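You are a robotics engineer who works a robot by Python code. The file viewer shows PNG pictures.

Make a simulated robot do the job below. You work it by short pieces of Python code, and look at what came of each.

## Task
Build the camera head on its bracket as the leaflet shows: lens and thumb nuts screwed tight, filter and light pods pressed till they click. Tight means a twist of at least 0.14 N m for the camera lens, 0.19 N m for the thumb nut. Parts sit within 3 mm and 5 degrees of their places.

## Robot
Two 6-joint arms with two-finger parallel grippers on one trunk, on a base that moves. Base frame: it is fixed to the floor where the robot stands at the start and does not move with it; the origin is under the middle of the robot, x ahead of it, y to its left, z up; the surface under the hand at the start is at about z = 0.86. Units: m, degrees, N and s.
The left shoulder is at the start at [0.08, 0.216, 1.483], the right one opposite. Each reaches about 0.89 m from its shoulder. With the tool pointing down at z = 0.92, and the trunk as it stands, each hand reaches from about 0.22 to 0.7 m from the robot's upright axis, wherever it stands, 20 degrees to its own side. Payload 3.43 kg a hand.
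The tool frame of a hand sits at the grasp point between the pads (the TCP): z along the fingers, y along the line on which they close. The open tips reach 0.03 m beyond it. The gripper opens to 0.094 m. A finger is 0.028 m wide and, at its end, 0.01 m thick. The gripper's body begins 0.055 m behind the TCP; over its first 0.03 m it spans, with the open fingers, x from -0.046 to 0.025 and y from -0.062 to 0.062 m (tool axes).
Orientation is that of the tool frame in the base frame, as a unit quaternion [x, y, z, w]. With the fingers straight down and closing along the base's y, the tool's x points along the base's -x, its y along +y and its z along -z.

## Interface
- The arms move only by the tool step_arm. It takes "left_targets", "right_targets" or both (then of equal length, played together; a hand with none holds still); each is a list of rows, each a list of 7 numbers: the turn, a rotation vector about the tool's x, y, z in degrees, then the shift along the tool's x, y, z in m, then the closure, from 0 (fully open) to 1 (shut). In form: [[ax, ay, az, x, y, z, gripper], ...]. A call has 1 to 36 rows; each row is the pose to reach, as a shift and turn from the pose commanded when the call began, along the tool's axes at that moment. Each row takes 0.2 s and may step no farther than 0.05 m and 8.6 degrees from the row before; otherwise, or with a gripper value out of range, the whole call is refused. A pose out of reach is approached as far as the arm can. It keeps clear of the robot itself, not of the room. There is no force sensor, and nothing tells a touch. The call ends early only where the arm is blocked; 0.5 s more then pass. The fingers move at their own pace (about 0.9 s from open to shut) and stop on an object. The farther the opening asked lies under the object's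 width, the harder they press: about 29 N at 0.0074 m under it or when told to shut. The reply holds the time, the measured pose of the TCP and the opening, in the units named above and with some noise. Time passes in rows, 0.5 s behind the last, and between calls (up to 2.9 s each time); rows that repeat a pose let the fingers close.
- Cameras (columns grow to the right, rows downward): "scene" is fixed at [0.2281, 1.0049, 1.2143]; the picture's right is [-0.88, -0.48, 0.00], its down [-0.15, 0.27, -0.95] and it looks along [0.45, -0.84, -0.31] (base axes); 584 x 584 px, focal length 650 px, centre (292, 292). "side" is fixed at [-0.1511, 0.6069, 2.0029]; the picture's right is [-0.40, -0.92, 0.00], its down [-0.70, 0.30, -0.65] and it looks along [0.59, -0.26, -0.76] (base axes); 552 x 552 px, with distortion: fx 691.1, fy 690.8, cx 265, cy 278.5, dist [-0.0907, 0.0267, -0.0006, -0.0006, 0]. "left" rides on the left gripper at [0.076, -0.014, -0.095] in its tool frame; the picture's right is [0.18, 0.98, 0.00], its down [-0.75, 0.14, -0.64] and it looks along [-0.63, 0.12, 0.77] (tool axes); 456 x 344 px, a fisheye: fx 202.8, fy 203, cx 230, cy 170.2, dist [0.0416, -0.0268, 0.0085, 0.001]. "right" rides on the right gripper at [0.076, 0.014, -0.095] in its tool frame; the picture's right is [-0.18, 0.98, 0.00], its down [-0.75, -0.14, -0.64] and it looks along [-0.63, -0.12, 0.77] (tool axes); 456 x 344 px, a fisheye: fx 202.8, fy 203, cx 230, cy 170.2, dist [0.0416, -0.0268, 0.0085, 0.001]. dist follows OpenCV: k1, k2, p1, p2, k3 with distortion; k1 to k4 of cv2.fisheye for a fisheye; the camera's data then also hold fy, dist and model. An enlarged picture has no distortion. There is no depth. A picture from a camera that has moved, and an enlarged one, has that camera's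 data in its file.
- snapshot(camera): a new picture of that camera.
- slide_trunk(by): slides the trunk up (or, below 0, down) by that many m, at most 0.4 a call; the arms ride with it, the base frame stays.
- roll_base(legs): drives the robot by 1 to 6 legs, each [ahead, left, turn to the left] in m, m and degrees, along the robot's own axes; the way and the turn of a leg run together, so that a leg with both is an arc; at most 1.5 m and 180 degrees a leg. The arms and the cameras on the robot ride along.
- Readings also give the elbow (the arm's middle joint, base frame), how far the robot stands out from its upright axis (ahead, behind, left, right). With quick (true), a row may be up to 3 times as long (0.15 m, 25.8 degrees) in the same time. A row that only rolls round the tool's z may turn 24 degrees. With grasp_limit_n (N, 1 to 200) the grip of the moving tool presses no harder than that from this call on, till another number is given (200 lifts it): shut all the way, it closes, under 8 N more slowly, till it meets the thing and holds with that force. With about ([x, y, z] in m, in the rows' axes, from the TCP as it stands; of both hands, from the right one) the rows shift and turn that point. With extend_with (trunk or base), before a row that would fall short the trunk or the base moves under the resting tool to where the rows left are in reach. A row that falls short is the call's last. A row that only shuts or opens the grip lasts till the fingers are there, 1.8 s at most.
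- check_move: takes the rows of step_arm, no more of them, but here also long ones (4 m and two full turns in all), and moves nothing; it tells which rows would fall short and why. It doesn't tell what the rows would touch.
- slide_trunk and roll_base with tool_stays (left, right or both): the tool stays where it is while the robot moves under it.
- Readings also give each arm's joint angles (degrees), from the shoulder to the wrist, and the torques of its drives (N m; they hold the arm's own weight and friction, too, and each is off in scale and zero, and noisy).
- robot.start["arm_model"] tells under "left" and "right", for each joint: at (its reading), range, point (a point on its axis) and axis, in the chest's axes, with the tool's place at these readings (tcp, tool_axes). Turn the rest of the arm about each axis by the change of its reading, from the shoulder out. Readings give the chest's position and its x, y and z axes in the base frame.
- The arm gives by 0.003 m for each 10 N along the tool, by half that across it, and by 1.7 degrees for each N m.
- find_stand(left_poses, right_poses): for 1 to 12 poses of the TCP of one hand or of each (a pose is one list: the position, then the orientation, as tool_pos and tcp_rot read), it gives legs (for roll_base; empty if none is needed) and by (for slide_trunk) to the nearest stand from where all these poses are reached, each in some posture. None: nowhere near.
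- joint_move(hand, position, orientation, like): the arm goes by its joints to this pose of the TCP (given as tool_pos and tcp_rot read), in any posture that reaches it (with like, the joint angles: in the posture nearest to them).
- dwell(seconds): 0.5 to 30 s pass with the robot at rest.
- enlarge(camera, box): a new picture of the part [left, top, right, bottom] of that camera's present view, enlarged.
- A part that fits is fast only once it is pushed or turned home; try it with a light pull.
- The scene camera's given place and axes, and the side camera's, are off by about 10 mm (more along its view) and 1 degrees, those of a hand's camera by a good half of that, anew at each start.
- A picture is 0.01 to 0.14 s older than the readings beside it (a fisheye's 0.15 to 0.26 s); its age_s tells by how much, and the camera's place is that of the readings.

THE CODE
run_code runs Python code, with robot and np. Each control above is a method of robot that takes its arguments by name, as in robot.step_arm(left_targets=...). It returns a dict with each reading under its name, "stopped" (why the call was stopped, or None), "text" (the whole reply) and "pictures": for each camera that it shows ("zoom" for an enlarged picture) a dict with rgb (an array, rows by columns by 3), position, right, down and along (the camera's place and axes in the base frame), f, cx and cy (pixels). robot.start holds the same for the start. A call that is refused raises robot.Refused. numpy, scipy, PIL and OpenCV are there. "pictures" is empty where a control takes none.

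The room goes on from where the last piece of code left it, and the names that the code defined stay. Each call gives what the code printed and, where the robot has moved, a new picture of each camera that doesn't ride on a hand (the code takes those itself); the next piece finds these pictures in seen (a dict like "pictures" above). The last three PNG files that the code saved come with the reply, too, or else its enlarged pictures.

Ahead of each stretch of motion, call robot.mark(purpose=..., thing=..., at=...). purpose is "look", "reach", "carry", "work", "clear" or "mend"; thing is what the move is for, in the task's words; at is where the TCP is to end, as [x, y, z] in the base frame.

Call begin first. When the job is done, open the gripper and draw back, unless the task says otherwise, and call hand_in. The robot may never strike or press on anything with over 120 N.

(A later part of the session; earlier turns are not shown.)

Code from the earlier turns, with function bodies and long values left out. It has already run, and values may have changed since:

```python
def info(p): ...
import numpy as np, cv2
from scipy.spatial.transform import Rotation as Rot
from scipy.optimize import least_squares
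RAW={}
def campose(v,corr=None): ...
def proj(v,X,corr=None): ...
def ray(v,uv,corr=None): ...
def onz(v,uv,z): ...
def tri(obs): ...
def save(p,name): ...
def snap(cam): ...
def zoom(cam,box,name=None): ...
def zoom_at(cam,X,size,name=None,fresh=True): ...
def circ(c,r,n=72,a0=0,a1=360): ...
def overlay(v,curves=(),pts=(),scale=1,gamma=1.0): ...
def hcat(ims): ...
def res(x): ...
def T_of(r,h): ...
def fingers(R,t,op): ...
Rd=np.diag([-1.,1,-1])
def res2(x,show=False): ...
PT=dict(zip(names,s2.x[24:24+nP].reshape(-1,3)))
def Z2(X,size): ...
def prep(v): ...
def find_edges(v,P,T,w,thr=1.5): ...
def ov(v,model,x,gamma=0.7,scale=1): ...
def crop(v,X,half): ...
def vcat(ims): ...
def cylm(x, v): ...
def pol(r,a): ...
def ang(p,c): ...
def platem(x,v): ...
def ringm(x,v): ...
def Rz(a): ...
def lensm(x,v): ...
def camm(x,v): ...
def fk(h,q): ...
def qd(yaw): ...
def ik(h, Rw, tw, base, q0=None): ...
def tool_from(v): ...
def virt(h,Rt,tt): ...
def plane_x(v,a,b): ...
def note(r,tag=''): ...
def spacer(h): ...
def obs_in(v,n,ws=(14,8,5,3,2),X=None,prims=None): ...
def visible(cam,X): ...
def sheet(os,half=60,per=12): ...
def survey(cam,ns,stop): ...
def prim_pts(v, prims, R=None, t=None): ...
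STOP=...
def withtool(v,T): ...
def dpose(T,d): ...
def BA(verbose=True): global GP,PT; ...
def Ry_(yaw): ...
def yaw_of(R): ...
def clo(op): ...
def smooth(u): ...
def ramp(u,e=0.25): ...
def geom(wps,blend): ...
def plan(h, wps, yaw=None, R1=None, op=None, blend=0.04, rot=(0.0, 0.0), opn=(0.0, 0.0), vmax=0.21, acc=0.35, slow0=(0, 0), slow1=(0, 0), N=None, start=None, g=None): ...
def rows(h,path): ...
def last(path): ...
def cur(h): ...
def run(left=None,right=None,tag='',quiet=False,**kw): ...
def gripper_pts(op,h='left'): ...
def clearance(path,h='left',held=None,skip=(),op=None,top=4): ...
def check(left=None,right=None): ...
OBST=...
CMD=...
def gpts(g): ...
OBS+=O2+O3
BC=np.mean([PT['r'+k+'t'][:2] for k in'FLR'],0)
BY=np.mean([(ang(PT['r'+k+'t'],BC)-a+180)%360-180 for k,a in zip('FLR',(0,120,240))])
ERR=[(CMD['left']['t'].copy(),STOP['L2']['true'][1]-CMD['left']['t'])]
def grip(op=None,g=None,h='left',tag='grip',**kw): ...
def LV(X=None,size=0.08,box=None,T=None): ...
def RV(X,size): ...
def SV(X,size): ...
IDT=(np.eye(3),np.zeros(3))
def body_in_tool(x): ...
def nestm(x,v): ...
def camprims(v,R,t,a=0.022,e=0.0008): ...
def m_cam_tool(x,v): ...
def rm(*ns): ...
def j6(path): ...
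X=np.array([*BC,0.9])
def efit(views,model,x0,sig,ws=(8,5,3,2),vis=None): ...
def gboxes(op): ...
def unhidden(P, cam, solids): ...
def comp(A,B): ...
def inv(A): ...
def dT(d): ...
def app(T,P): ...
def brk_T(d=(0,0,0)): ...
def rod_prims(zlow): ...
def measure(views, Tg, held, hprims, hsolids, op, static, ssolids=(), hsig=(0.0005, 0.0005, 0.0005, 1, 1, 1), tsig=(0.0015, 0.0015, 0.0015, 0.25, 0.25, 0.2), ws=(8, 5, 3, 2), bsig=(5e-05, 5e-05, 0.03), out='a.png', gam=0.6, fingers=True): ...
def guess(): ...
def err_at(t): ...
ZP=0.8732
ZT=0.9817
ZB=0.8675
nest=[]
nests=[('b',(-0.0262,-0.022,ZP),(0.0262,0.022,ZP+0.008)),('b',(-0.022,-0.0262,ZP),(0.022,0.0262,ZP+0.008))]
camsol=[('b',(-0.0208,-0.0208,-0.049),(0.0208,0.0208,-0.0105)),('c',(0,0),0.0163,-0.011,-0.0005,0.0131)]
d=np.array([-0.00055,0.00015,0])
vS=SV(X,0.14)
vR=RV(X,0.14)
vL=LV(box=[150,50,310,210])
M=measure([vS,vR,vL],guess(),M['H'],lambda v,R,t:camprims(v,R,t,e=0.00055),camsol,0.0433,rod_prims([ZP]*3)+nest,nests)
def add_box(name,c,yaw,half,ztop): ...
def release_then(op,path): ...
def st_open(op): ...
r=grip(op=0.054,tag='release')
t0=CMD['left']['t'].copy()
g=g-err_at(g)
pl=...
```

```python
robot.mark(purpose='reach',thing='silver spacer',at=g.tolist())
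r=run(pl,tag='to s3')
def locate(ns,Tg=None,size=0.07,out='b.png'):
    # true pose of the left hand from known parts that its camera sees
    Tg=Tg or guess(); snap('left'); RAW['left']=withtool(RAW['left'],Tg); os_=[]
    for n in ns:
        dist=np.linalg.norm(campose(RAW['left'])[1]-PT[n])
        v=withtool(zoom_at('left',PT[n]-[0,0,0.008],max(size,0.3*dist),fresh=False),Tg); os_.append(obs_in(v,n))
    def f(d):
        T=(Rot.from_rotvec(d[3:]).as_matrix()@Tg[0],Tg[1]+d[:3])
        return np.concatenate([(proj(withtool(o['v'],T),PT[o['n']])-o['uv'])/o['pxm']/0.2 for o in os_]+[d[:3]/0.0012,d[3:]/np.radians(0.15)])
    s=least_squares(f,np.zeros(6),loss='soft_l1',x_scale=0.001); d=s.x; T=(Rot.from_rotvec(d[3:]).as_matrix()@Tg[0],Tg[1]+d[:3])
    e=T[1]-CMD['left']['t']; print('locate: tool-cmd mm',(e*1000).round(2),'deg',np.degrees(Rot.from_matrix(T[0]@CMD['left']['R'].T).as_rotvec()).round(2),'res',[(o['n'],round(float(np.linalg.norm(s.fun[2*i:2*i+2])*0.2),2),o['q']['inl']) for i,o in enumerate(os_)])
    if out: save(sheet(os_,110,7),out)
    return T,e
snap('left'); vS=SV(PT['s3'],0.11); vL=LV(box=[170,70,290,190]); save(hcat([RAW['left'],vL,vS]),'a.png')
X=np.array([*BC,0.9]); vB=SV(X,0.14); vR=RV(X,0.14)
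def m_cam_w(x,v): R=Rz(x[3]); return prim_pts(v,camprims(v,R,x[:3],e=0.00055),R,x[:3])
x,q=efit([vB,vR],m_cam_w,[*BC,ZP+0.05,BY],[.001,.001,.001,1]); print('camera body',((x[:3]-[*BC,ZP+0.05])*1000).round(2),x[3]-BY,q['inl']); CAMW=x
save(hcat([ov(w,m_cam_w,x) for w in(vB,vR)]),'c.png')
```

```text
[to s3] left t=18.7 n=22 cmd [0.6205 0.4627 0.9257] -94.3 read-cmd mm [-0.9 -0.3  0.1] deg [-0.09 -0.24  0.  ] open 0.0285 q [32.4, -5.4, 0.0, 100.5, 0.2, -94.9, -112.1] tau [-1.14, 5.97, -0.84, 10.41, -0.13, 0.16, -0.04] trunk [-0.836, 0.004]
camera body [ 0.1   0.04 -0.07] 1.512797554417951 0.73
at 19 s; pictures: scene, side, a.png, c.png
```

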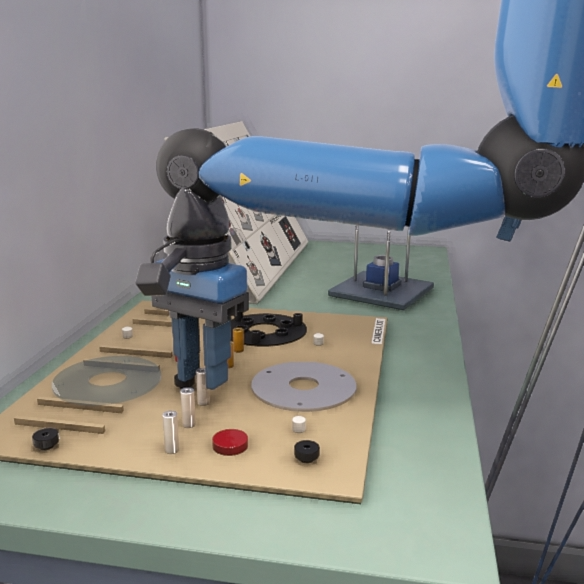

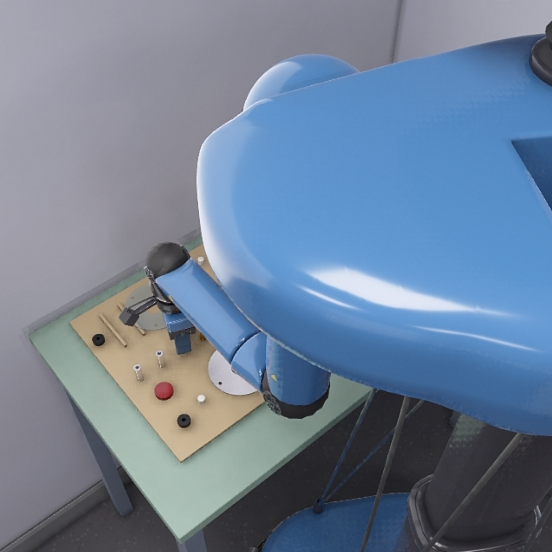

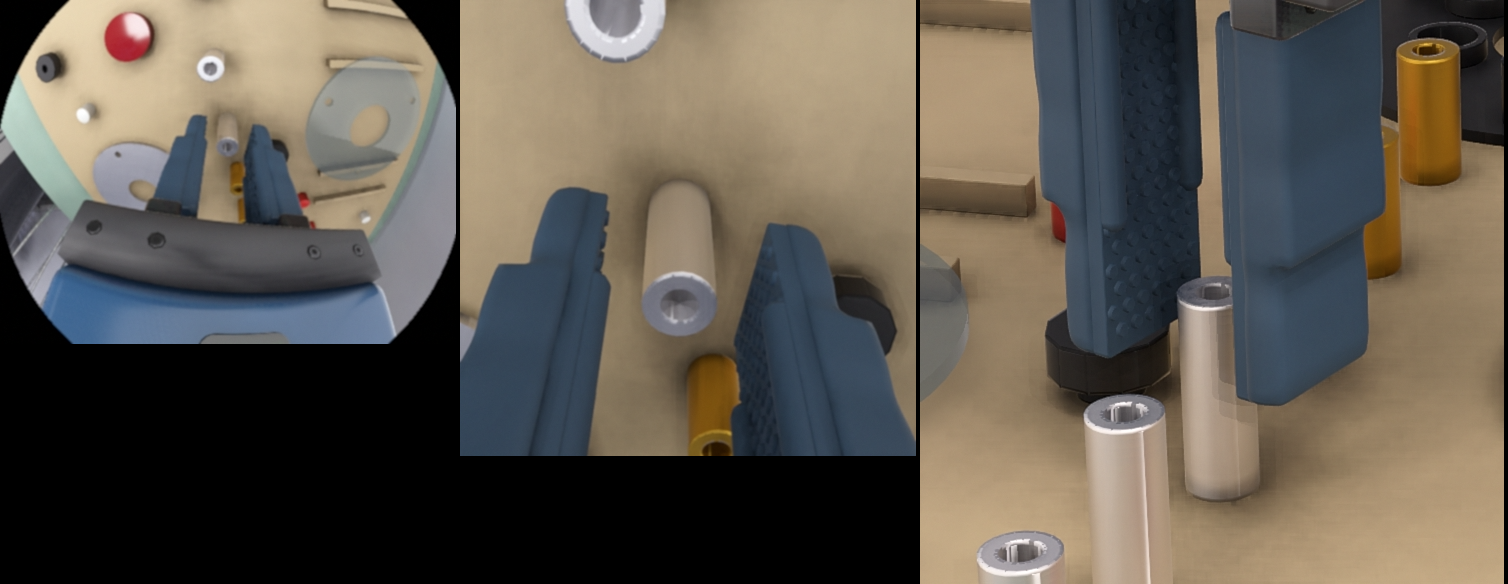

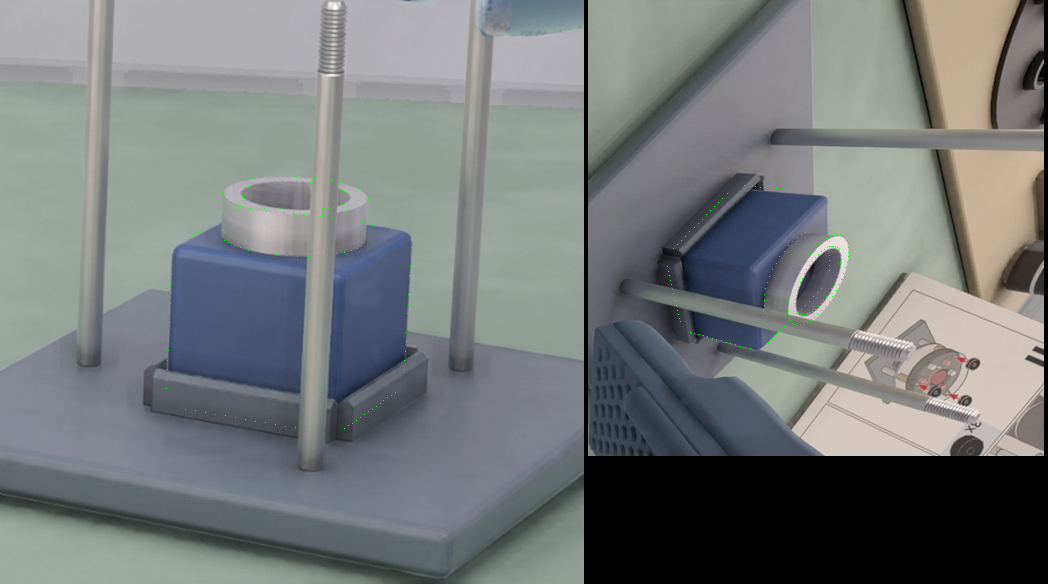

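```python
ns=['s2','s3','filt','nN','w3','h3','c1','c3','w1']
T,e=locate(ns)
snap('left'); STOP['L3']=dict(T=tool_from(RAW['left']),reads=[r['left_tool_pos']])
O4=[]
for n in ns:
    dist=np.linalg.norm(campose(RAW['left'])[1]-PT[n]); v=zoom_at('left',PT[n]-[0,0,0.008],max(0.07,0.3*dist),fresh=False); v['stop']='L3'; O4.append(obs_in(v,n))
OBS+=O4
_g2=gpts
def gpts(g):
    G=_g2(g); return G
BA()
R,t=STOP['L3']['true']; print('true-cmd',((t-CMD['left']['t'])*1000).round(2),np.degrees(Rot.from_matrix(R@CMD['left']['R'].T).as_rotvec()).round(2),'s3 in tool',((PT['s3']-t)@R*1000).round(2))
print(PT['rFt'],PT['rFb'],PT['s1'],PT['h1'])
```

```text
locate: tool-cmd mm [-0.39 -0.34 -0.04] deg [-0.02 -0.17  0.02] res [('s2', 0.16, 0.66), ('s3', 0.18, 0.83), ('filt', 0.22, 0.9), ('nN', 0.06, 1.0), ('w3', 0.06, 0.89), ('h3', 0.03, 0.88), ('c1', 0.07, 0.96), ('c3', 0.13, 1.0), ('w1', 0.06, 0.84)]
scene [-0.41  1.31  0.17] [-3.5 -3.1  4.8] sd [0.75 0.73 0.77]
side [-0.22 -0.43 -0.03] [-1.2  3.  -0.5] sd [1.23 1.17 1.18]
left [-0.37  0.39 -0.02] [ 0.9 -0.3  8.3] sd [0.14 0.33 0.51]
right [0.46 0.1  0.17] [-4.3  5.9  5. ] sd [0.13 0.33 0.5 ]
GP [ 24.3  39.7  21.8 -63.7  25.6   6.6 -88.8   7.5  63.8 -48.3  13.7  48.   29.7]
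L0 [0.056 0.039 0.043] [ 0.17 -0.11 -0.22] [0.3874 0.4117 0.9998]
R0 [ 0.045  0.004 -0.017] [ 0.12  0.31 -0.85] [0.5264 0.045  1.0808]
L1 [-0.092  0.113 -0.001] [-1.34 -0.72  0.43] [0.6599 0.4767 1.0223]
R1 [-0.046 -0.053  0.01 ] [-0.25 -0.29  1.32] [0.7014 0.0866 1.1035]
L2 [ 0.022 -0.052 -0.027] [ 0.37 -0.02  0.76] [0.534  0.2238 0.9281]
R2 [ 0.092 -0.018  0.035] [0.2  0.18 0.2 ] [ 0.438  -0.213   0.9798]
L3 [-0.002 -0.026 -0.049] [-0.01 -2.32 -0.52] [0.6199 0.4626 0.9257]
median mm 0.09261707978698518 [('s3', ('left', 'L1'), np.float64(0.38)), ('w1', ('scene', None), np.float64(0.34)), ('nL', ('left', 'L1'), np.float64(0.35)), ('s2', ('scene', None), np.float64(0.3)), ('w2', ('left', 'L1'), np.float64(0.54)), ('s1', ('left', 'L1'), np.float64(0.32)), ('s2', ('left', 'L1'), np.float64(0.33)), ('nM', ('left', 'L1'), np.float64(0.29))]
true-cmd [-0.59 -0.11  0.08] [-0.03 -0.18  0.04] s3 in tool [ 0.23  0.39 18.34]
[ 0.63633193 -0.03125139  0.98173982] [ 0.63633452 -0.03125673  0.87315933] [0.59209512 0.5586752  0.90726771] [0.59043255 0.36541484 0.87129281]
at 19 s; pictures: b.png
```

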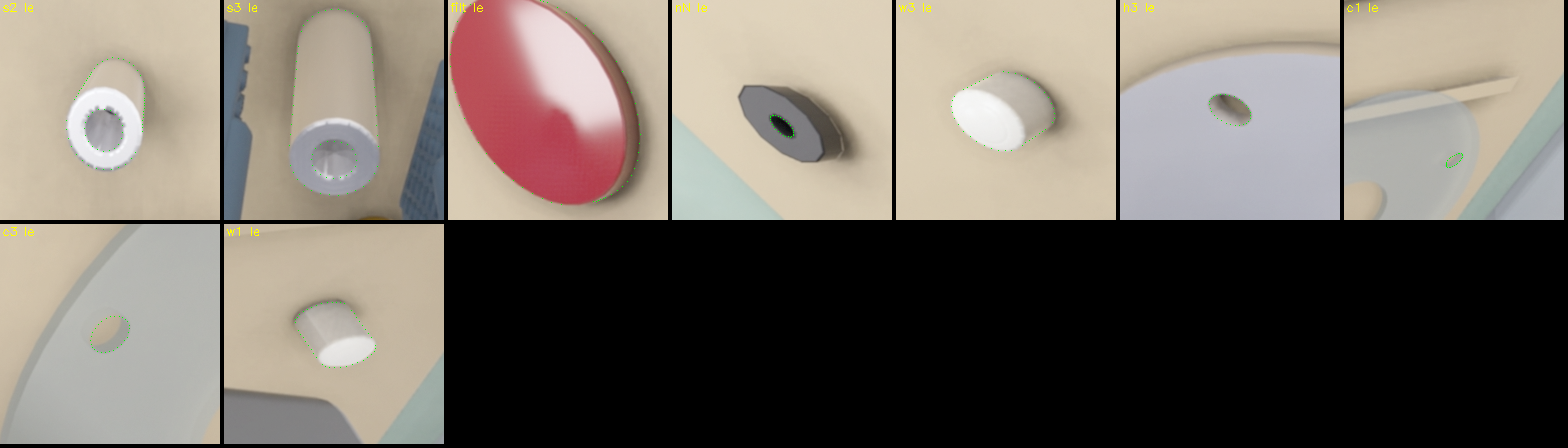

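```python
ERR.append((CMD['left']['t'].copy(),STOP['L3']['true'][1]-CMD['left']['t']))
BC=np.mean([PT['r'+k+'t'][:2] for k in'FLR'],0); BY=np.mean([(ang(PT['r'+k+'t'],BC)-a+180)%360-180 for k,a in zip('FLR',(0,120,240))])
ROD={k:BC+pol(0.052,BY+a) for k,a in zip('FLR',(0,120,240))}
for k in'FLR': OBST['rod'+k]=(*ROD[k],0.003,ZT)
add_box('cb',BC,BY,0.022,ZP+0.04); OBST['camring']=(*BC,0.017,ZP+0.05)
def cylpts(r,z0,z1): return np.array([(*pol(r,a),z) for a in range(0,360,20) for z in np.linspace(z0,z1,5)]+[(0,0,z1)])
def inhand(prims,H0,sig=(.0006,.0003,.0004,1,1.5,.01),box=(175,80,275,180),op=0.0135,solids=(),out='b.png',ws=(8,5,3,2)):
    v=LV(box=list(box),T=IDT)
    def H(x): return Rot.from_rotvec(np.radians(x[3:6])).as_matrix()@H0[0],H0[1]+x[:3]
    m=lambda x,v: prim_pts(v,prims,*H(x))
    vis=lambda x,v: unhidden(m(x,v)[0],campose(v)[1],[('g',IDT,op)]+[(s[0],H(x),*s[1:]) for s in solids])
    x,q=efit([v],m,np.zeros(6),sig,ws=ws,vis=vis); print('in hand',(H(x)[1]*1000).round(2),x[3:].round(2),q['inl'],q['med'],q['n'])
    if out: save(overlay(v,[m(x,v)[0][v['_vis']]],gamma=0.7),out)
    return H(x)
def spsol(h): return [('c',(0,0),0.0064,-h+0.0005,-0.0005)]
def spacer2(h): return spacer(h)+[('c',(0,0,-0.0002),0.0069,'near',28)]
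r=grip(g=1.0)
Hs=inhand(spacer2(0.04),(Rd.copy(),np.array([0.0002,0,0.0184])),solids=spsol(0.04))
rm('s3'); bot=app(Hs,np.array([0,0,-0.04])); print('bottom in tool',bot*1000)
t0=CMD['left']['t'].copy(); tg=np.array([*ROD['R'],ZT+0.003])-CMD['left']['R']@bot; tg=tg-err_at(tg)
pl=plan('left',[t0+[0,0,0.065],(0.605,0.04,1.05),tg+[0,0,0.008],tg],blend=[(0.035,0.08),(0.08,0.04),(0.015,0.006)],slow1=(0.008,0.04))
print(len(pl),clearance(pl,held=cylpts(0.007,0.018,0.0584),op=0.014,top=6),j6(pl))
```

```text
[grip] left t=19.5 n=1 cmd [0.6205 0.4627 0.9257] -94.3 read-cmd mm [-0.9 -0.5 -0.2] deg [-0.09 -0.24  0.  ] open 0.0121 q [32.4, -5.4, 0.0, 100.4, 0.2, -94.8, -112.0] tau [-0.77, 6.69, -0.39, 10.49, -0.11, 0.1, -0.1] trunk [-0.836, 0.004]
in hand [ 0.29 -0.27 18.49] [-0.45 -0.49 -0.  ] 0.75 0.38 [60]
bottom in tool [-0.05478785  0.04363668 58.48778524]
18 [('held:rodR', np.float64(3.2), 17), ('hand:nM', np.float64(21.4), 0), ('held:rodL', np.float64(22.6), 13), ('hand:b1', np.float64(25.6), 0), ('hand:s2', np.float64(25.8), 0), ('held:nM', np.float64(27.9), 1)] j4 min 83 j6 min -113.7 j7 -112..-33
at 20 s; pictures: scene, side, b.png
```

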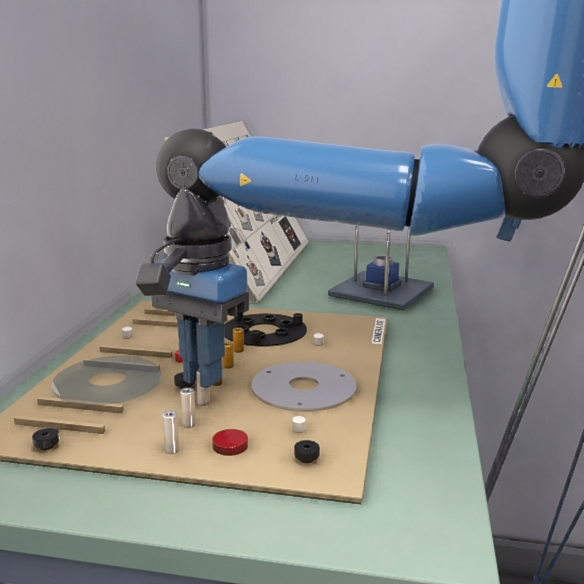

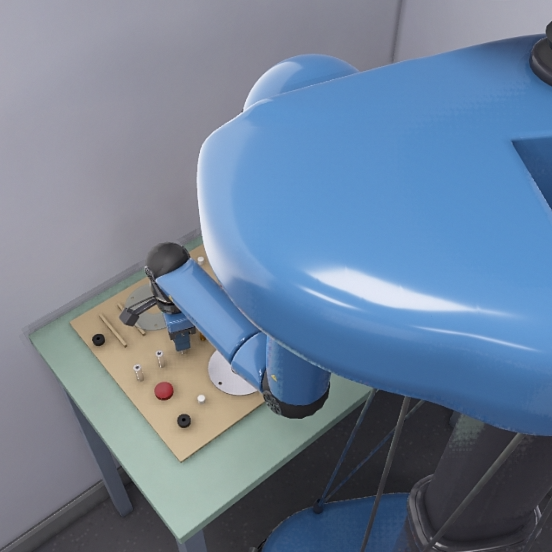

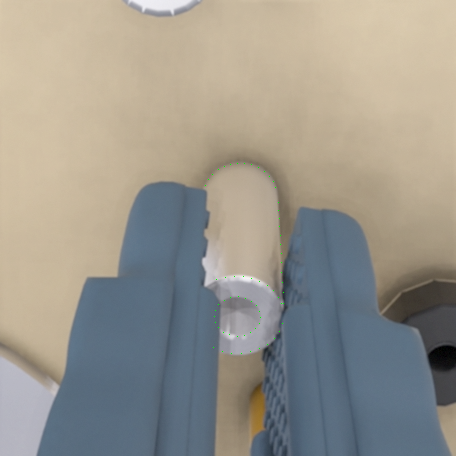

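```python
robot.mark(purpose='carry',thing='silver spacer',at=[*tg[:2],ZP+0.0585])
r=run(pl,tag='s3 hover')
camstat=[('c',(0,0,ZP+0.05),0.0169,'full',40),('c',(0,0,ZP+0.05),0.0127,'full',40)]
camss=[('b',(-0.0212,-0.0212,ZP),(0.0212,0.0212,ZP+0.0395)),('c',(0,0),0.0163,ZP+0.039,ZP+0.0495,0.0131)]+nests
def views_at(X,size=0.1,lbox=((175,60,275,160),(130,10,330,210))):
    return [SV(X,max(size,0.11)),RV(X,size)]+[LV(box=list(b)) for b in lbox]
def hover_spacer(k,H,h,zlow,static,ss,op=0.0125):
    X=np.array([*ROD[k],ZT]); vs=views_at(X,0.09)
    M=measure(vs,guess(),H,spacer2(h),spsol(h),op,rod_prims(zlow)+static,ss,hsig=(.0004,.0003,.0003,.7,1.5,.01))
    b=app(M['W'],np.array([0,0,-h])); M['off']=b-X; print('bottom - rod tip mm',(M['off']*1000).round(2)); return M
M=hover_spacer('R',Hs,0.04,[ZP]*3,camstat+nest,camss)
```

```text
[s3 hover] left t=23.5 n=18 cmd [ 0.5548 -0.0691  1.0433] -94.3 read-cmd mm [ 0.3 -1.4  0.1] deg [-0.09 -0.24  0.  ] open 0.0121 q [-46.2, 24.3, 0.0, 83.2, -0.1, -107.3, -33.5] tau [-0.25, 14.88, -0.63, 10.86, 0.02, 0.16, -0.12] trunk [-0.836, 0.004]
fit 0.84 0.42 [131, 274, 128, 327] | tool-cmd mm [ 1.05 -0.24  1.4 ] deg [ 0.29 -0.59  0.19] sd [0.13 0.19 0.2 ] | right [-0.08  0.05  0.47] | bracket [-0.02  0.  ] -0.0
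   held in tool [ 0.24 -0.32 18.71] d [0.38 0.22 0.  ] | world [ 555.72  -68.95 1026.01] tilt [ 0.01 -0.64] yaw -94.11
bottom - rod tip mm [1.03 1.35 4.31]
at 23 s; pictures: scene, side, a.png
```

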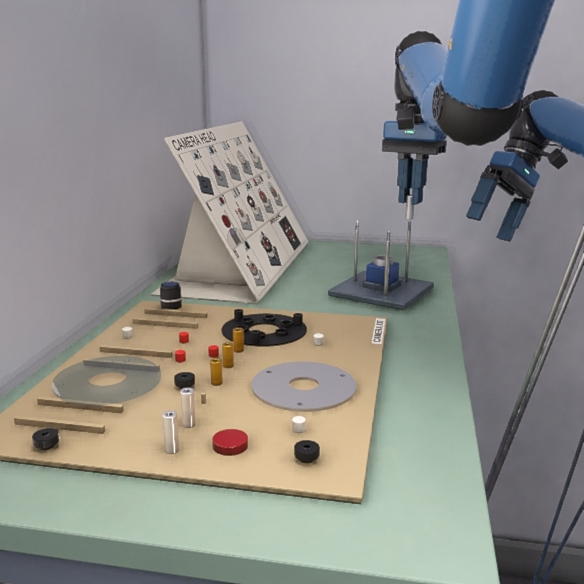

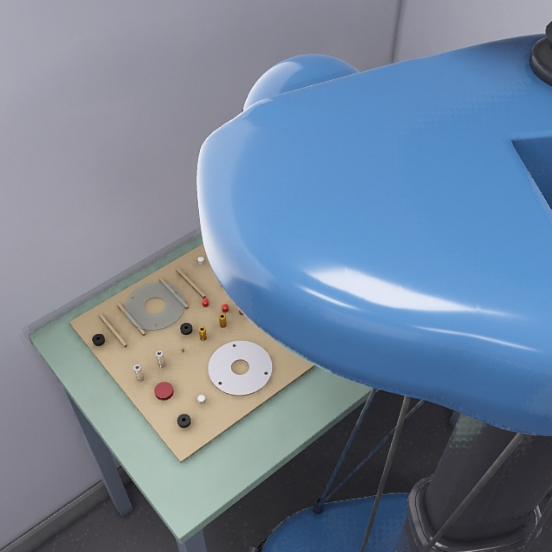

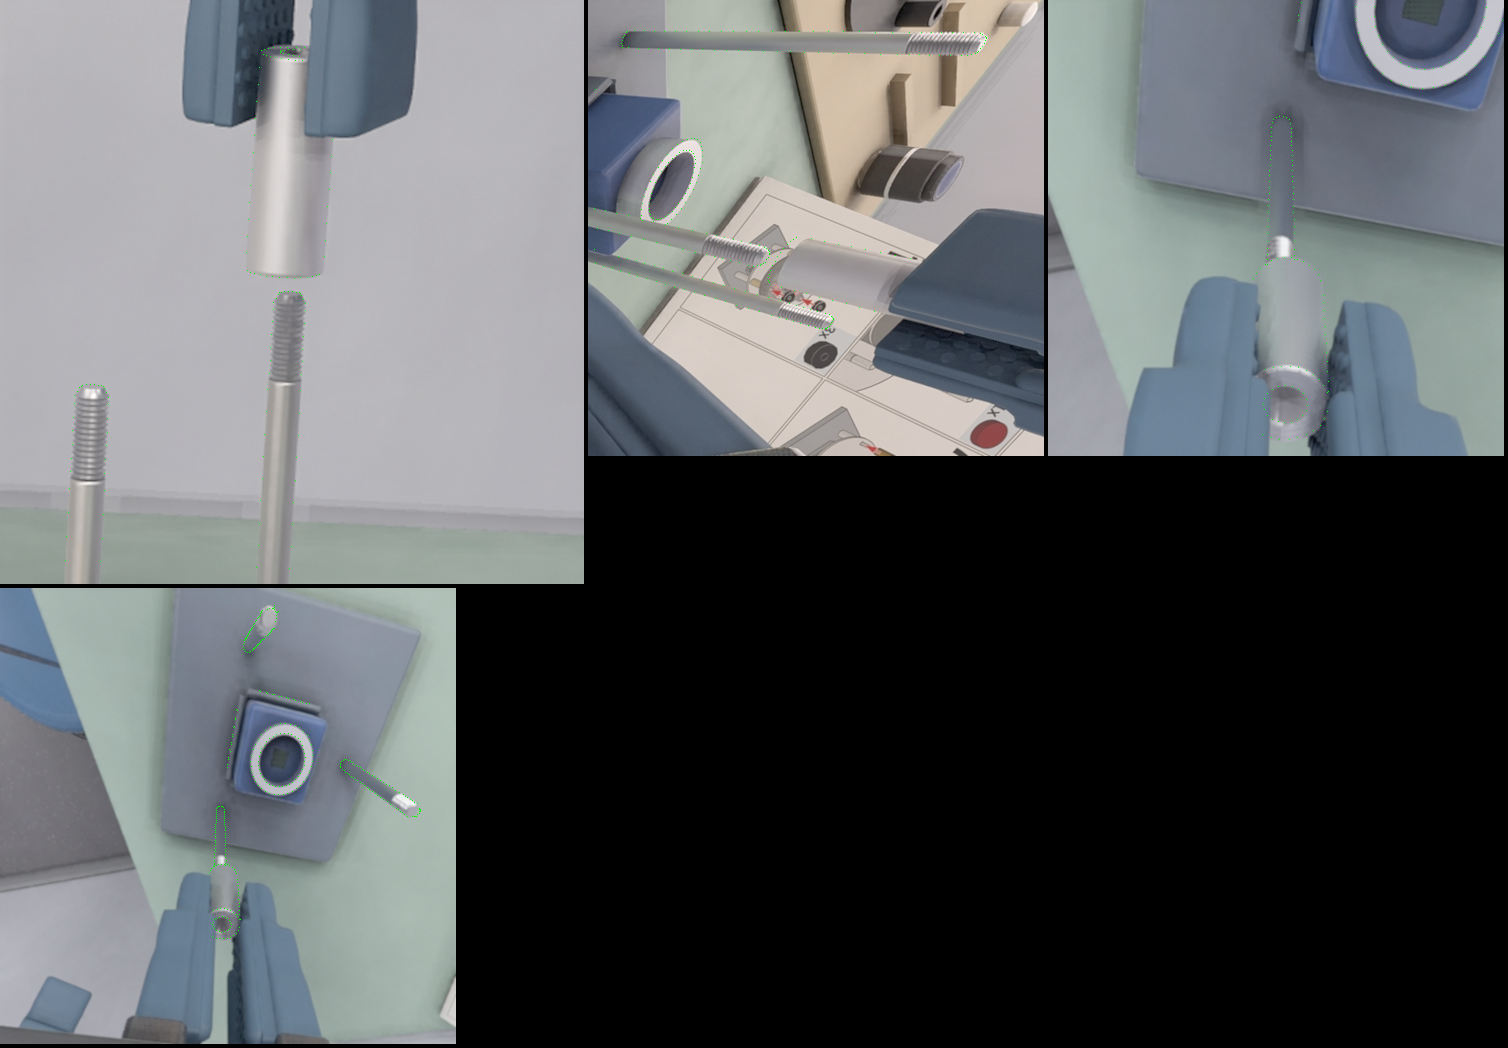

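```python
ERR.append((CMD['left']['t'].copy(),M['e']))
t0=CMD['left']['t'].copy(); d=np.array([-0.00095,-0.0012,0])
pl=plan('left',[t0+d+[0,0,-0.0012],t0+d+[0,0,-0.013]],blend=0.0008,vmax=0.02,slow0=(0.004,0.008))
print([((p[1]-t0)*1000).round(1) for p in pl])
r=run(pl,tag='s3 start')
M=hover_spacer('R',M['H'],0.04,[ZP]*3,camstat+nest,camss)
```

```text
[array([-0.7, -0.9, -1. ]), array([-0.9, -1.2, -2.5]), array([-1. , -1.2, -5.4]), array([-1. , -1.2, -9.3]), array([ -1. ,  -1.2, -13. ])]
[s3 start] left t=24.8 n=5 cmd [ 0.5538 -0.0703  1.0303] -94.3 read-cmd mm [ 0.4 -1.1  1.2] deg [-0.09 -0.24  0.  ] open 0.0121 q [-46.4, 24.0, 0.0, 81.1, -0.1, -105.0, -33.3] tau [-1.31, 14.83, -0.56, 10.73, -0.11, 0.11, -0.07] trunk [-0.836, 0.004]
fit 0.83 0.45 [113, 242, 117, 327] | tool-cmd mm [ 1.32 -1.34  0.73] deg [ 0.15 -0.15  0.02] sd [0.13 0.19 0.2 ] | right [-0.02 -0.18  0.28] | bracket [ 0. -0.] 0.01
   held in tool [ 0.29 -0.24 18.64] d [-0.23  0.18 -0.  ] | world [ 554.97  -71.24 1012.42] tilt [ 0.04 -0.44] yaw -94.28
bottom - rod tip mm [ 0.14 -0.93 -9.28]
at 25 s; pictures: scene, side, a.png
```

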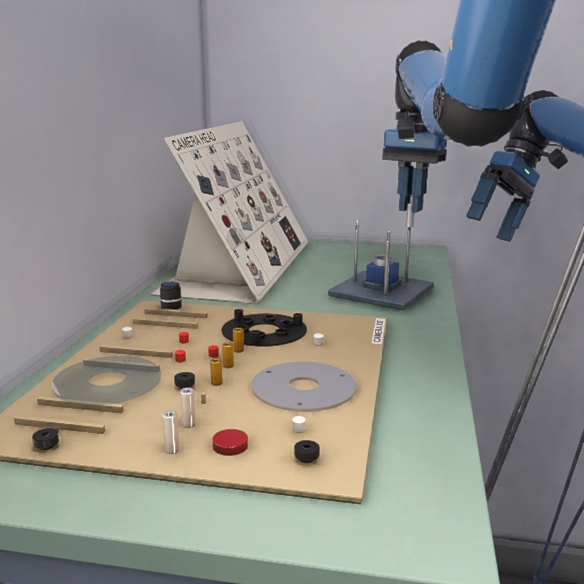

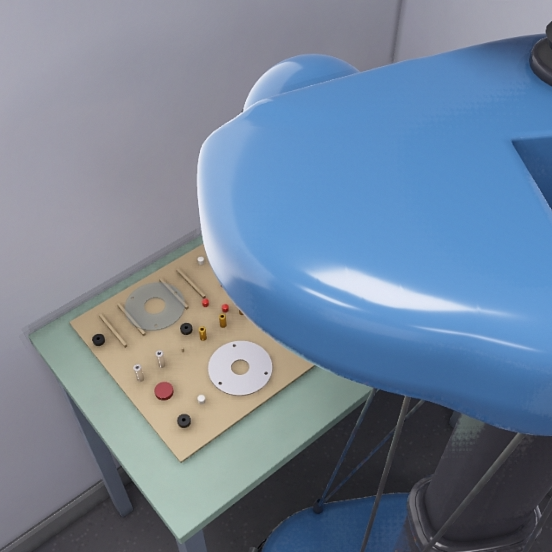

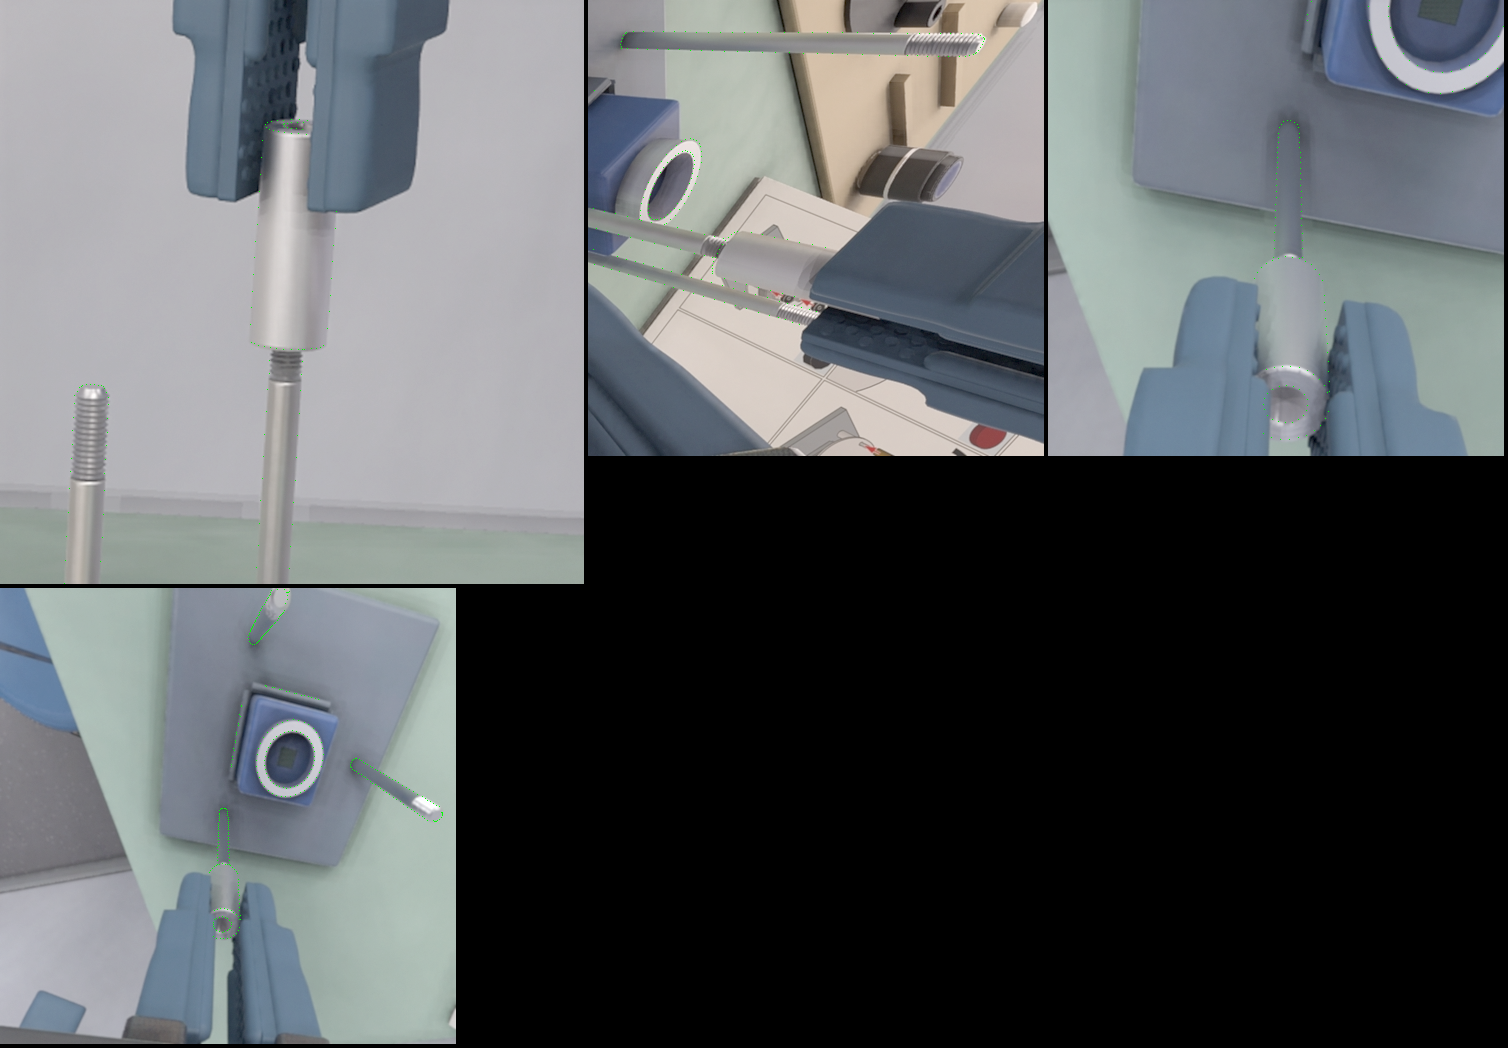

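```python
ERR[-1]=(CMD['left']['t'].copy(),M['e'])
def settle(path,start=None):
    a=path[-2] if len(path)>1 else (start or cur('left')); b=path[-1]; rv=Rot.from_matrix(b[0]@a[0].T).as_rotvec()
    return path[:-1]+[(Rot.from_rotvec(rv*u).as_matrix()@a[0],a[1]+(b[1]-a[1])*u,a[2]+(b[2]-a[2])*u,b[3]) for u in(0.72,0.95,1.0)]
t0=CMD['left']['t'].copy(); d=np.array([0,0.0006,0])
pl=plan('left',[t0+d+[0,0,-0.01],t0+d+[0,0,-0.0988]],blend=0.004,vmax=0.09,slow1=(0.006,0.03))
print(len(pl),clearance(pl,op=0.014,top=4))
r=run(pl,tag='s3 down')
vs=views_at(np.array([*ROD['R'],0.9]),0.1)
M=measure(vs,guess(),M['H'],spacer2(0.04),spsol(0.04),0.0125,rod_prims([ZP,ZP,ZP+0.04])+camstat+nest,camss,hsig=(.0004,.0003,.0006,.7,1.5,.01))
print('bottom',((app(M['W'],np.array([0,0,-0.04]))-[*ROD['R'],ZP])*1000).round(2))
```

```text
7 [('hand:rodR', np.float64(2.8), 1), ('hand:cb0', np.float64(7.0), 5), ('hand:cb3', np.float64(10.3), 5), ('hand:camring', np.float64(14.0), 6)]
[s3 down] left t=26.6 n=7 cmd [ 0.5538 -0.0697  0.9315] -94.3 read-cmd mm [ 0.3 -1.6  0.6] deg [-0.01 -0.32  0.  ] open 0.012 q [-46.4, 24.2, 0.0, 63.1, -0.2, -87.2, -33.2] tau [-2.41, 15.76, -0.63, 10.14, 0.66, 0.91, -0.09] trunk [-0.836, 0.004]
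fit 0.88 0.37 [179, 66, 86, 219] | tool-cmd mm [ 0.92 -1.29  1.33] deg [-0.34 -0.38  0.06] sd [0.08 0.1  0.19] | right [0.17 0.03 0.23] | bracket [0.   0.03] 0.01
   held in tool [ 0.17 -0.26 18.29] d [ 0.26  1.23 -0.  ] | world [554.63 -70.87 914.56] tilt [ 0.78 -0.5 ] yaw -94.24
bottom [-0.16 -0.04  1.36]
at 27 s; pictures: scene, side, a.png
```

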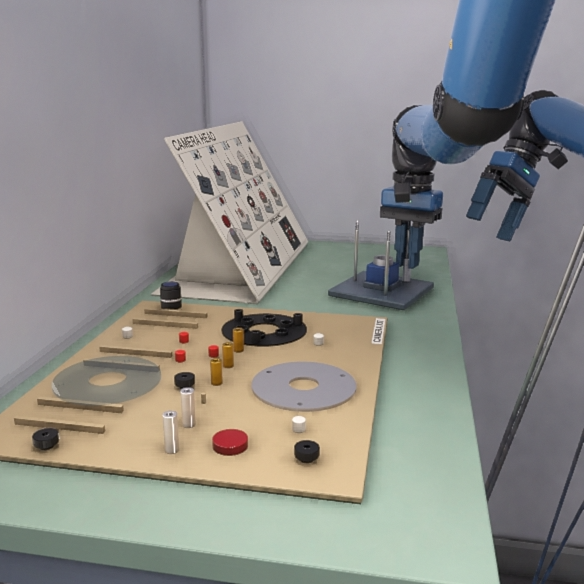

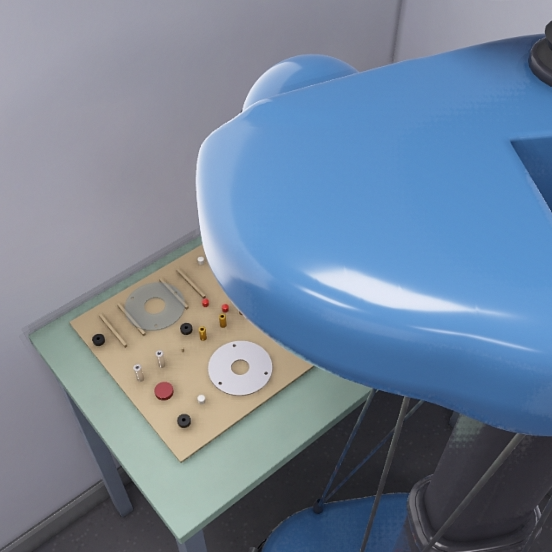

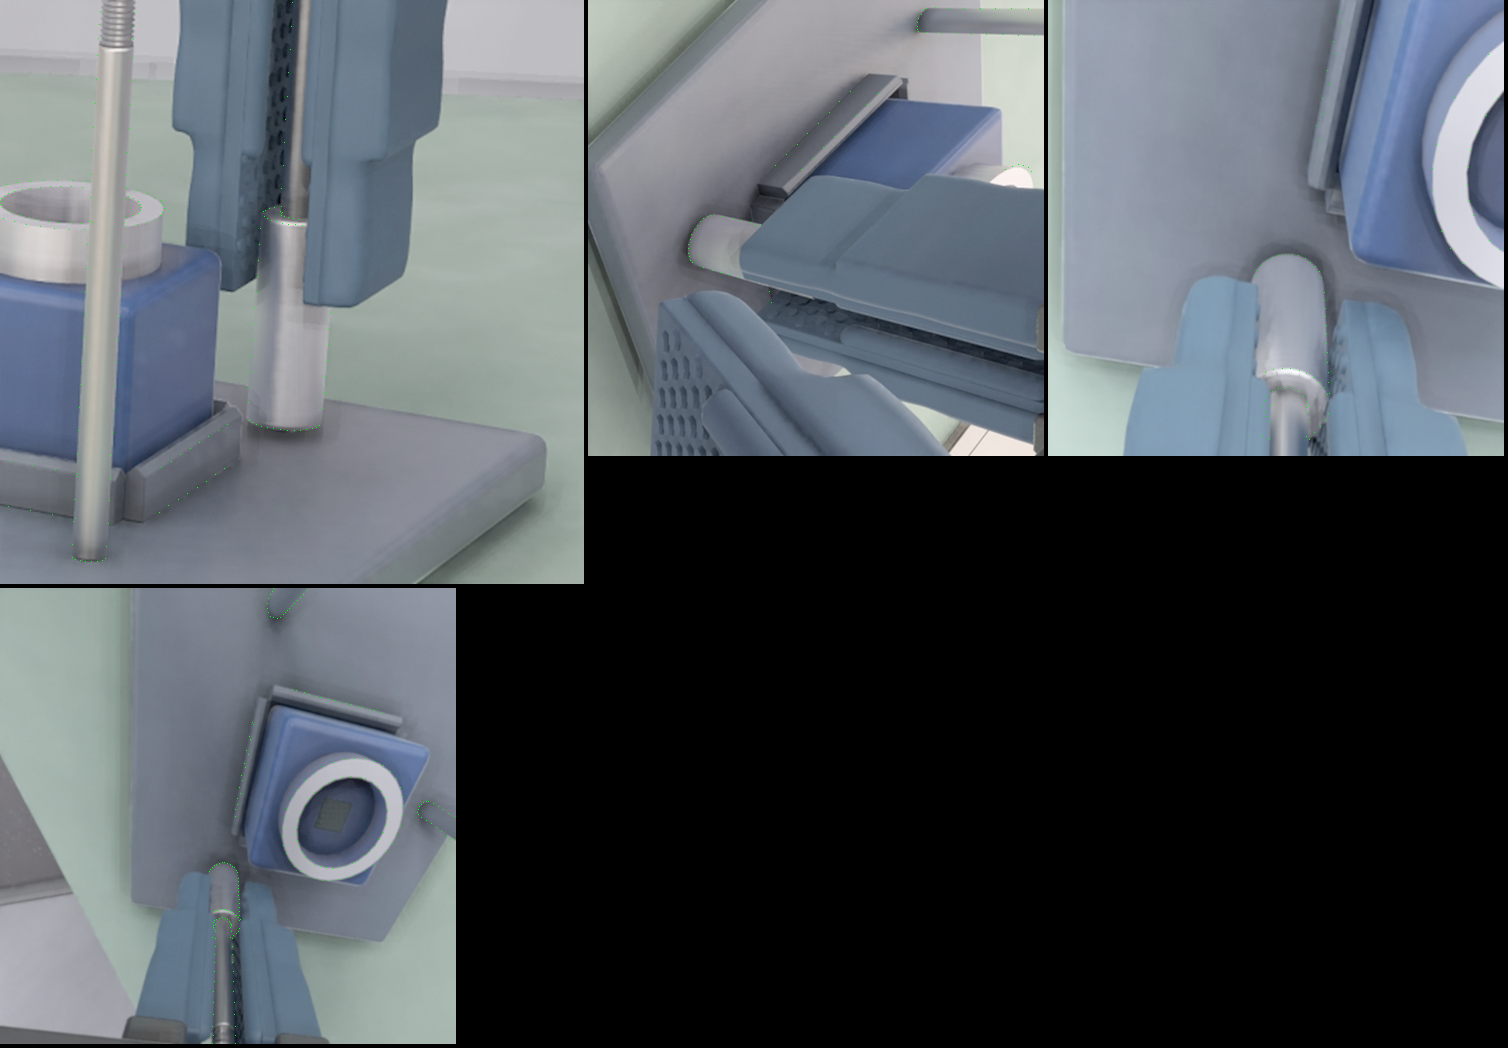

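```python
ERR.append((CMD['left']['t'].copy(),np.array([0.0009,-0.0013,0.0009])))
def depart_to(g,yaw,op,op_rel,zup=1.032,thing='',prev='',hgt=0.055,via=None,rot=(0.11,0.04),opn=(0.1,0.1),do=True,skip=(),bl0=(0.022,0.07),bl1=(0.09,0.035),lift=None):
    t0=CMD['left']['t'].copy(); s0=st_open(op_rel) if op_rel else cur('left')
    w=[(t0[0],t0[1],zup)]+([via] if via is not None else [])+[g+[0,0,hgt],g]; bl=[bl0]+([(0.06,0.06)] if via is not None else [])+[bl1]
    pl=settle(plan('left',w,yaw=yaw,op=op,blend=bl,rot=rot,opn=opn,slow1=(0.012,0.06),start=s0))
    keep=CMD['left']['g']; CMD['left']['g']=s0[3]; cl=clearance(pl,top=5,skip=skip); CMD['left']['g']=keep
    print(len(pl),cl,j6(pl))
    if not do: return pl
    if op_rel:
        robot.mark(purpose='clear',thing=prev,at=[t0[0],t0[1],zup]); grip(op=op_rel,tag='release',quiet=True)
    robot.mark(purpose='reach',thing=thing,at=g.tolist())
    return run(pl,tag='to '+thing)
g=np.array([*PT['s2'][:2],0.9072-0.011+0.03]); g=g-err_at(g)
r=depart_to(g,-94.3,0.026,0.024,thing='silver spacer',prev='silver spacer')
T,e=locate(['s1','s2','filt','nN','w3','h3','c1','c3']); print('s2 in tool',((PT['s2']-T[1])@T[0]*1000).round(2))
```

```text
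24 [('hand:s2', np.float64(5.7), 20), ('hand:rodR', np.float64(6.9), 0), ('hand:cb0', np.float64(7.0), 0), ('hand:cb3', np.float64(8.0), 0), ('hand:camring', np.float64(13.7), 0)] j4 min 65 j6 min -110.4 j7 -121..-33
[to silver spacer] left t=32.5 n=24 cmd [0.6067 0.5109 0.9261] -94.3 read-cmd mm [-0.2 -1.9  0.3] deg [-0.17 -0.16  0.  ] open 0.025 q [41.1, -4.6, 0.0, 99.7, 0.2, -95.1, -120.8] tau [-0.23, 6.56, -0.55, 10.77, -0.08, 0.01, -0.12] trunk [-0.836, 0.004]
locate: tool-cmd mm [-0.6  -0.73  0.86] deg [-0.03 -0.1  -0.05] res [('s1', 0.03, 0.66), ('s2', 0.12, 0.73), ('filt', 0.11, 0.86), ('nN', 0.02, 1.0), ('w3', 0.04, 0.93), ('h3', 0.05, 1.0), ('c1', 0.02, 1.0), ('c3', 0.15, 1.0)]
s2 in tool [ 0.63  0.02 19.53]
at 33 s; pictures: scene, side, b.png
```

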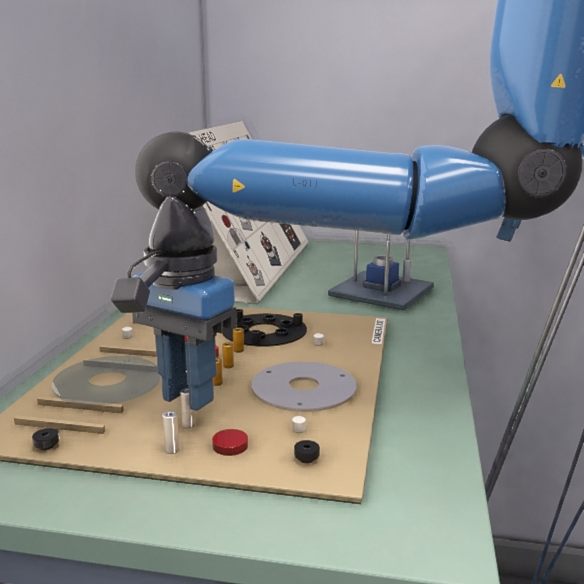

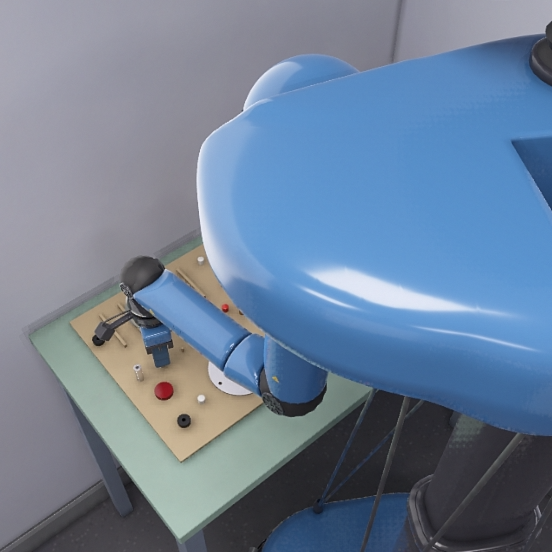

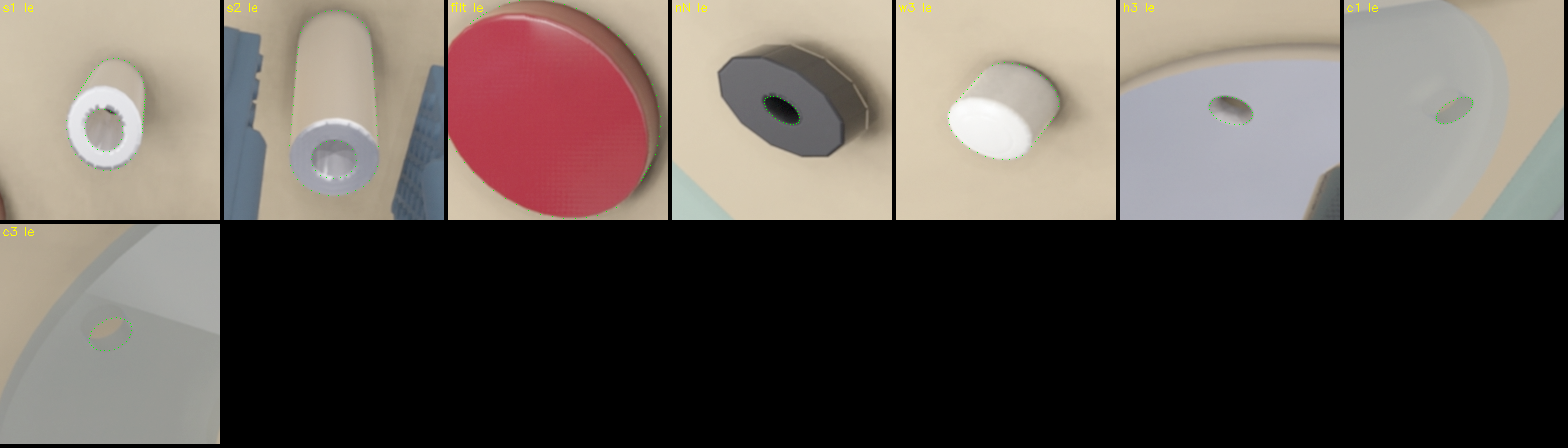

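```python
ERR.append((CMD['left']['t'].copy(),e))
OBST['spR']=(*ROD['R'],0.007,ZP+0.04)
def take_spacer(n,h,k,T,via,thing,zseat,lift=0.065):
    global Hs,tg
    p=(PT[n]-T[1])@T[0]; grip(g=1.0,quiet=True)
    Hs=inhand(spacer2(h),(Rd.copy(),np.array([p[0],-0.0002,p[2]])),sig=(.0003,.0002,.0003,.4,1.0,.01),solids=spsol(h))
    rm(n); OBST['peg'+n]=(*PT[n][:2],0.003,ZB+0.012); bot=app(Hs,np.array([0,0,-h]))
    t0=CMD['left']['t'].copy(); tg=np.array([*ROD[k],ZT+0.003])-CMD['left']['R']@bot; tg=tg-err_at(tg)
    w=[t0+[0,0,lift]]+([via] if via is not None else [])+[tg+[0,0,0.007],tg]
    pl=settle(plan('left',w,blend=[(0.035,0.08)]+([(0.08,0.04)] if via is not None else [])+[(0.012,0.005)],slow1=(0.008,0.03)))
    cl=clearance(pl,held=cylpts(0.007,Hs[1][2],bot[2]),op=0.014,top=5,skip=('peg'+n,)); print(len(pl),cl,j6(pl)); assert cl[0][1]>1.5
    robot.mark(purpose='carry',thing=thing,at=[*tg[:2],zseat+bot[2]])
    return run(pl,tag=n+' hover')
r=take_spacer('s2',0.04,'F',T,None,'silver spacer',ZP)
def sp_ss(ks,z0=ZP,h=0.04): return [('c',pol(0.052,dict(F=0,L=120,R=240)[k]),0.0066,z0,z0+h-0.0004) for k in ks]
M=hover_spacer('F',Hs,0.04,[ZP,ZP,ZP+0.04],camstat+nest,camss+sp_ss('R'))
```

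```text
in hand [ 0.51 -0.17 19.45] [-0.22 -0.56 -0.  ] 0.81 0.48 [58]
21 [('held:rodF', np.float64(2.5), 20), ('hand:s1', np.float64(25.5), 0), ('hand:rodF', np.float64(32.1), 20), ('hand:filt', np.float64(34.6), 0), ('held:s1', np.float64(35.9), 0)] j4 min 80 j6 min -112.4 j7 -121..-44
[s2 hover] left t=37.9 n=21 cmd [ 0.6354 -0.0301  1.0437] -94.3 read-cmd mm [-0.7 -1.3  1.5] deg [-0.17 -0.16  0.  ] open 0.0121 q [-36.1, 26.5, 0.0, 79.8, 0.0, -106.1, -43.6] tau [-1.13, 15.85, -0.71, 9.85, -0.11, 0.14, -0.05] trunk [-0.836, 0.004]
fit 0.78 0.45 [115, 116, 178, 313] | tool-cmd mm [ 0.63 -1.11  1.  ] deg [ 0.26 -0.08 -0.01] sd [0.12 0.2  0.2 ] | right [-0.04  0.13  0.33] | bracket [-0.01  0.  ] 0.01
   held in tool [ 0.61 -0.24 19.22] d [0.14 0.74 0.  ] | world [ 635.87  -30.49 1025.46] tilt [ 0.44 -0.17] yaw -94.31
bottom - rod tip mm [-0.3   1.05  3.76]
at 38 s; pictures: scene, side, b.png, a.png
```

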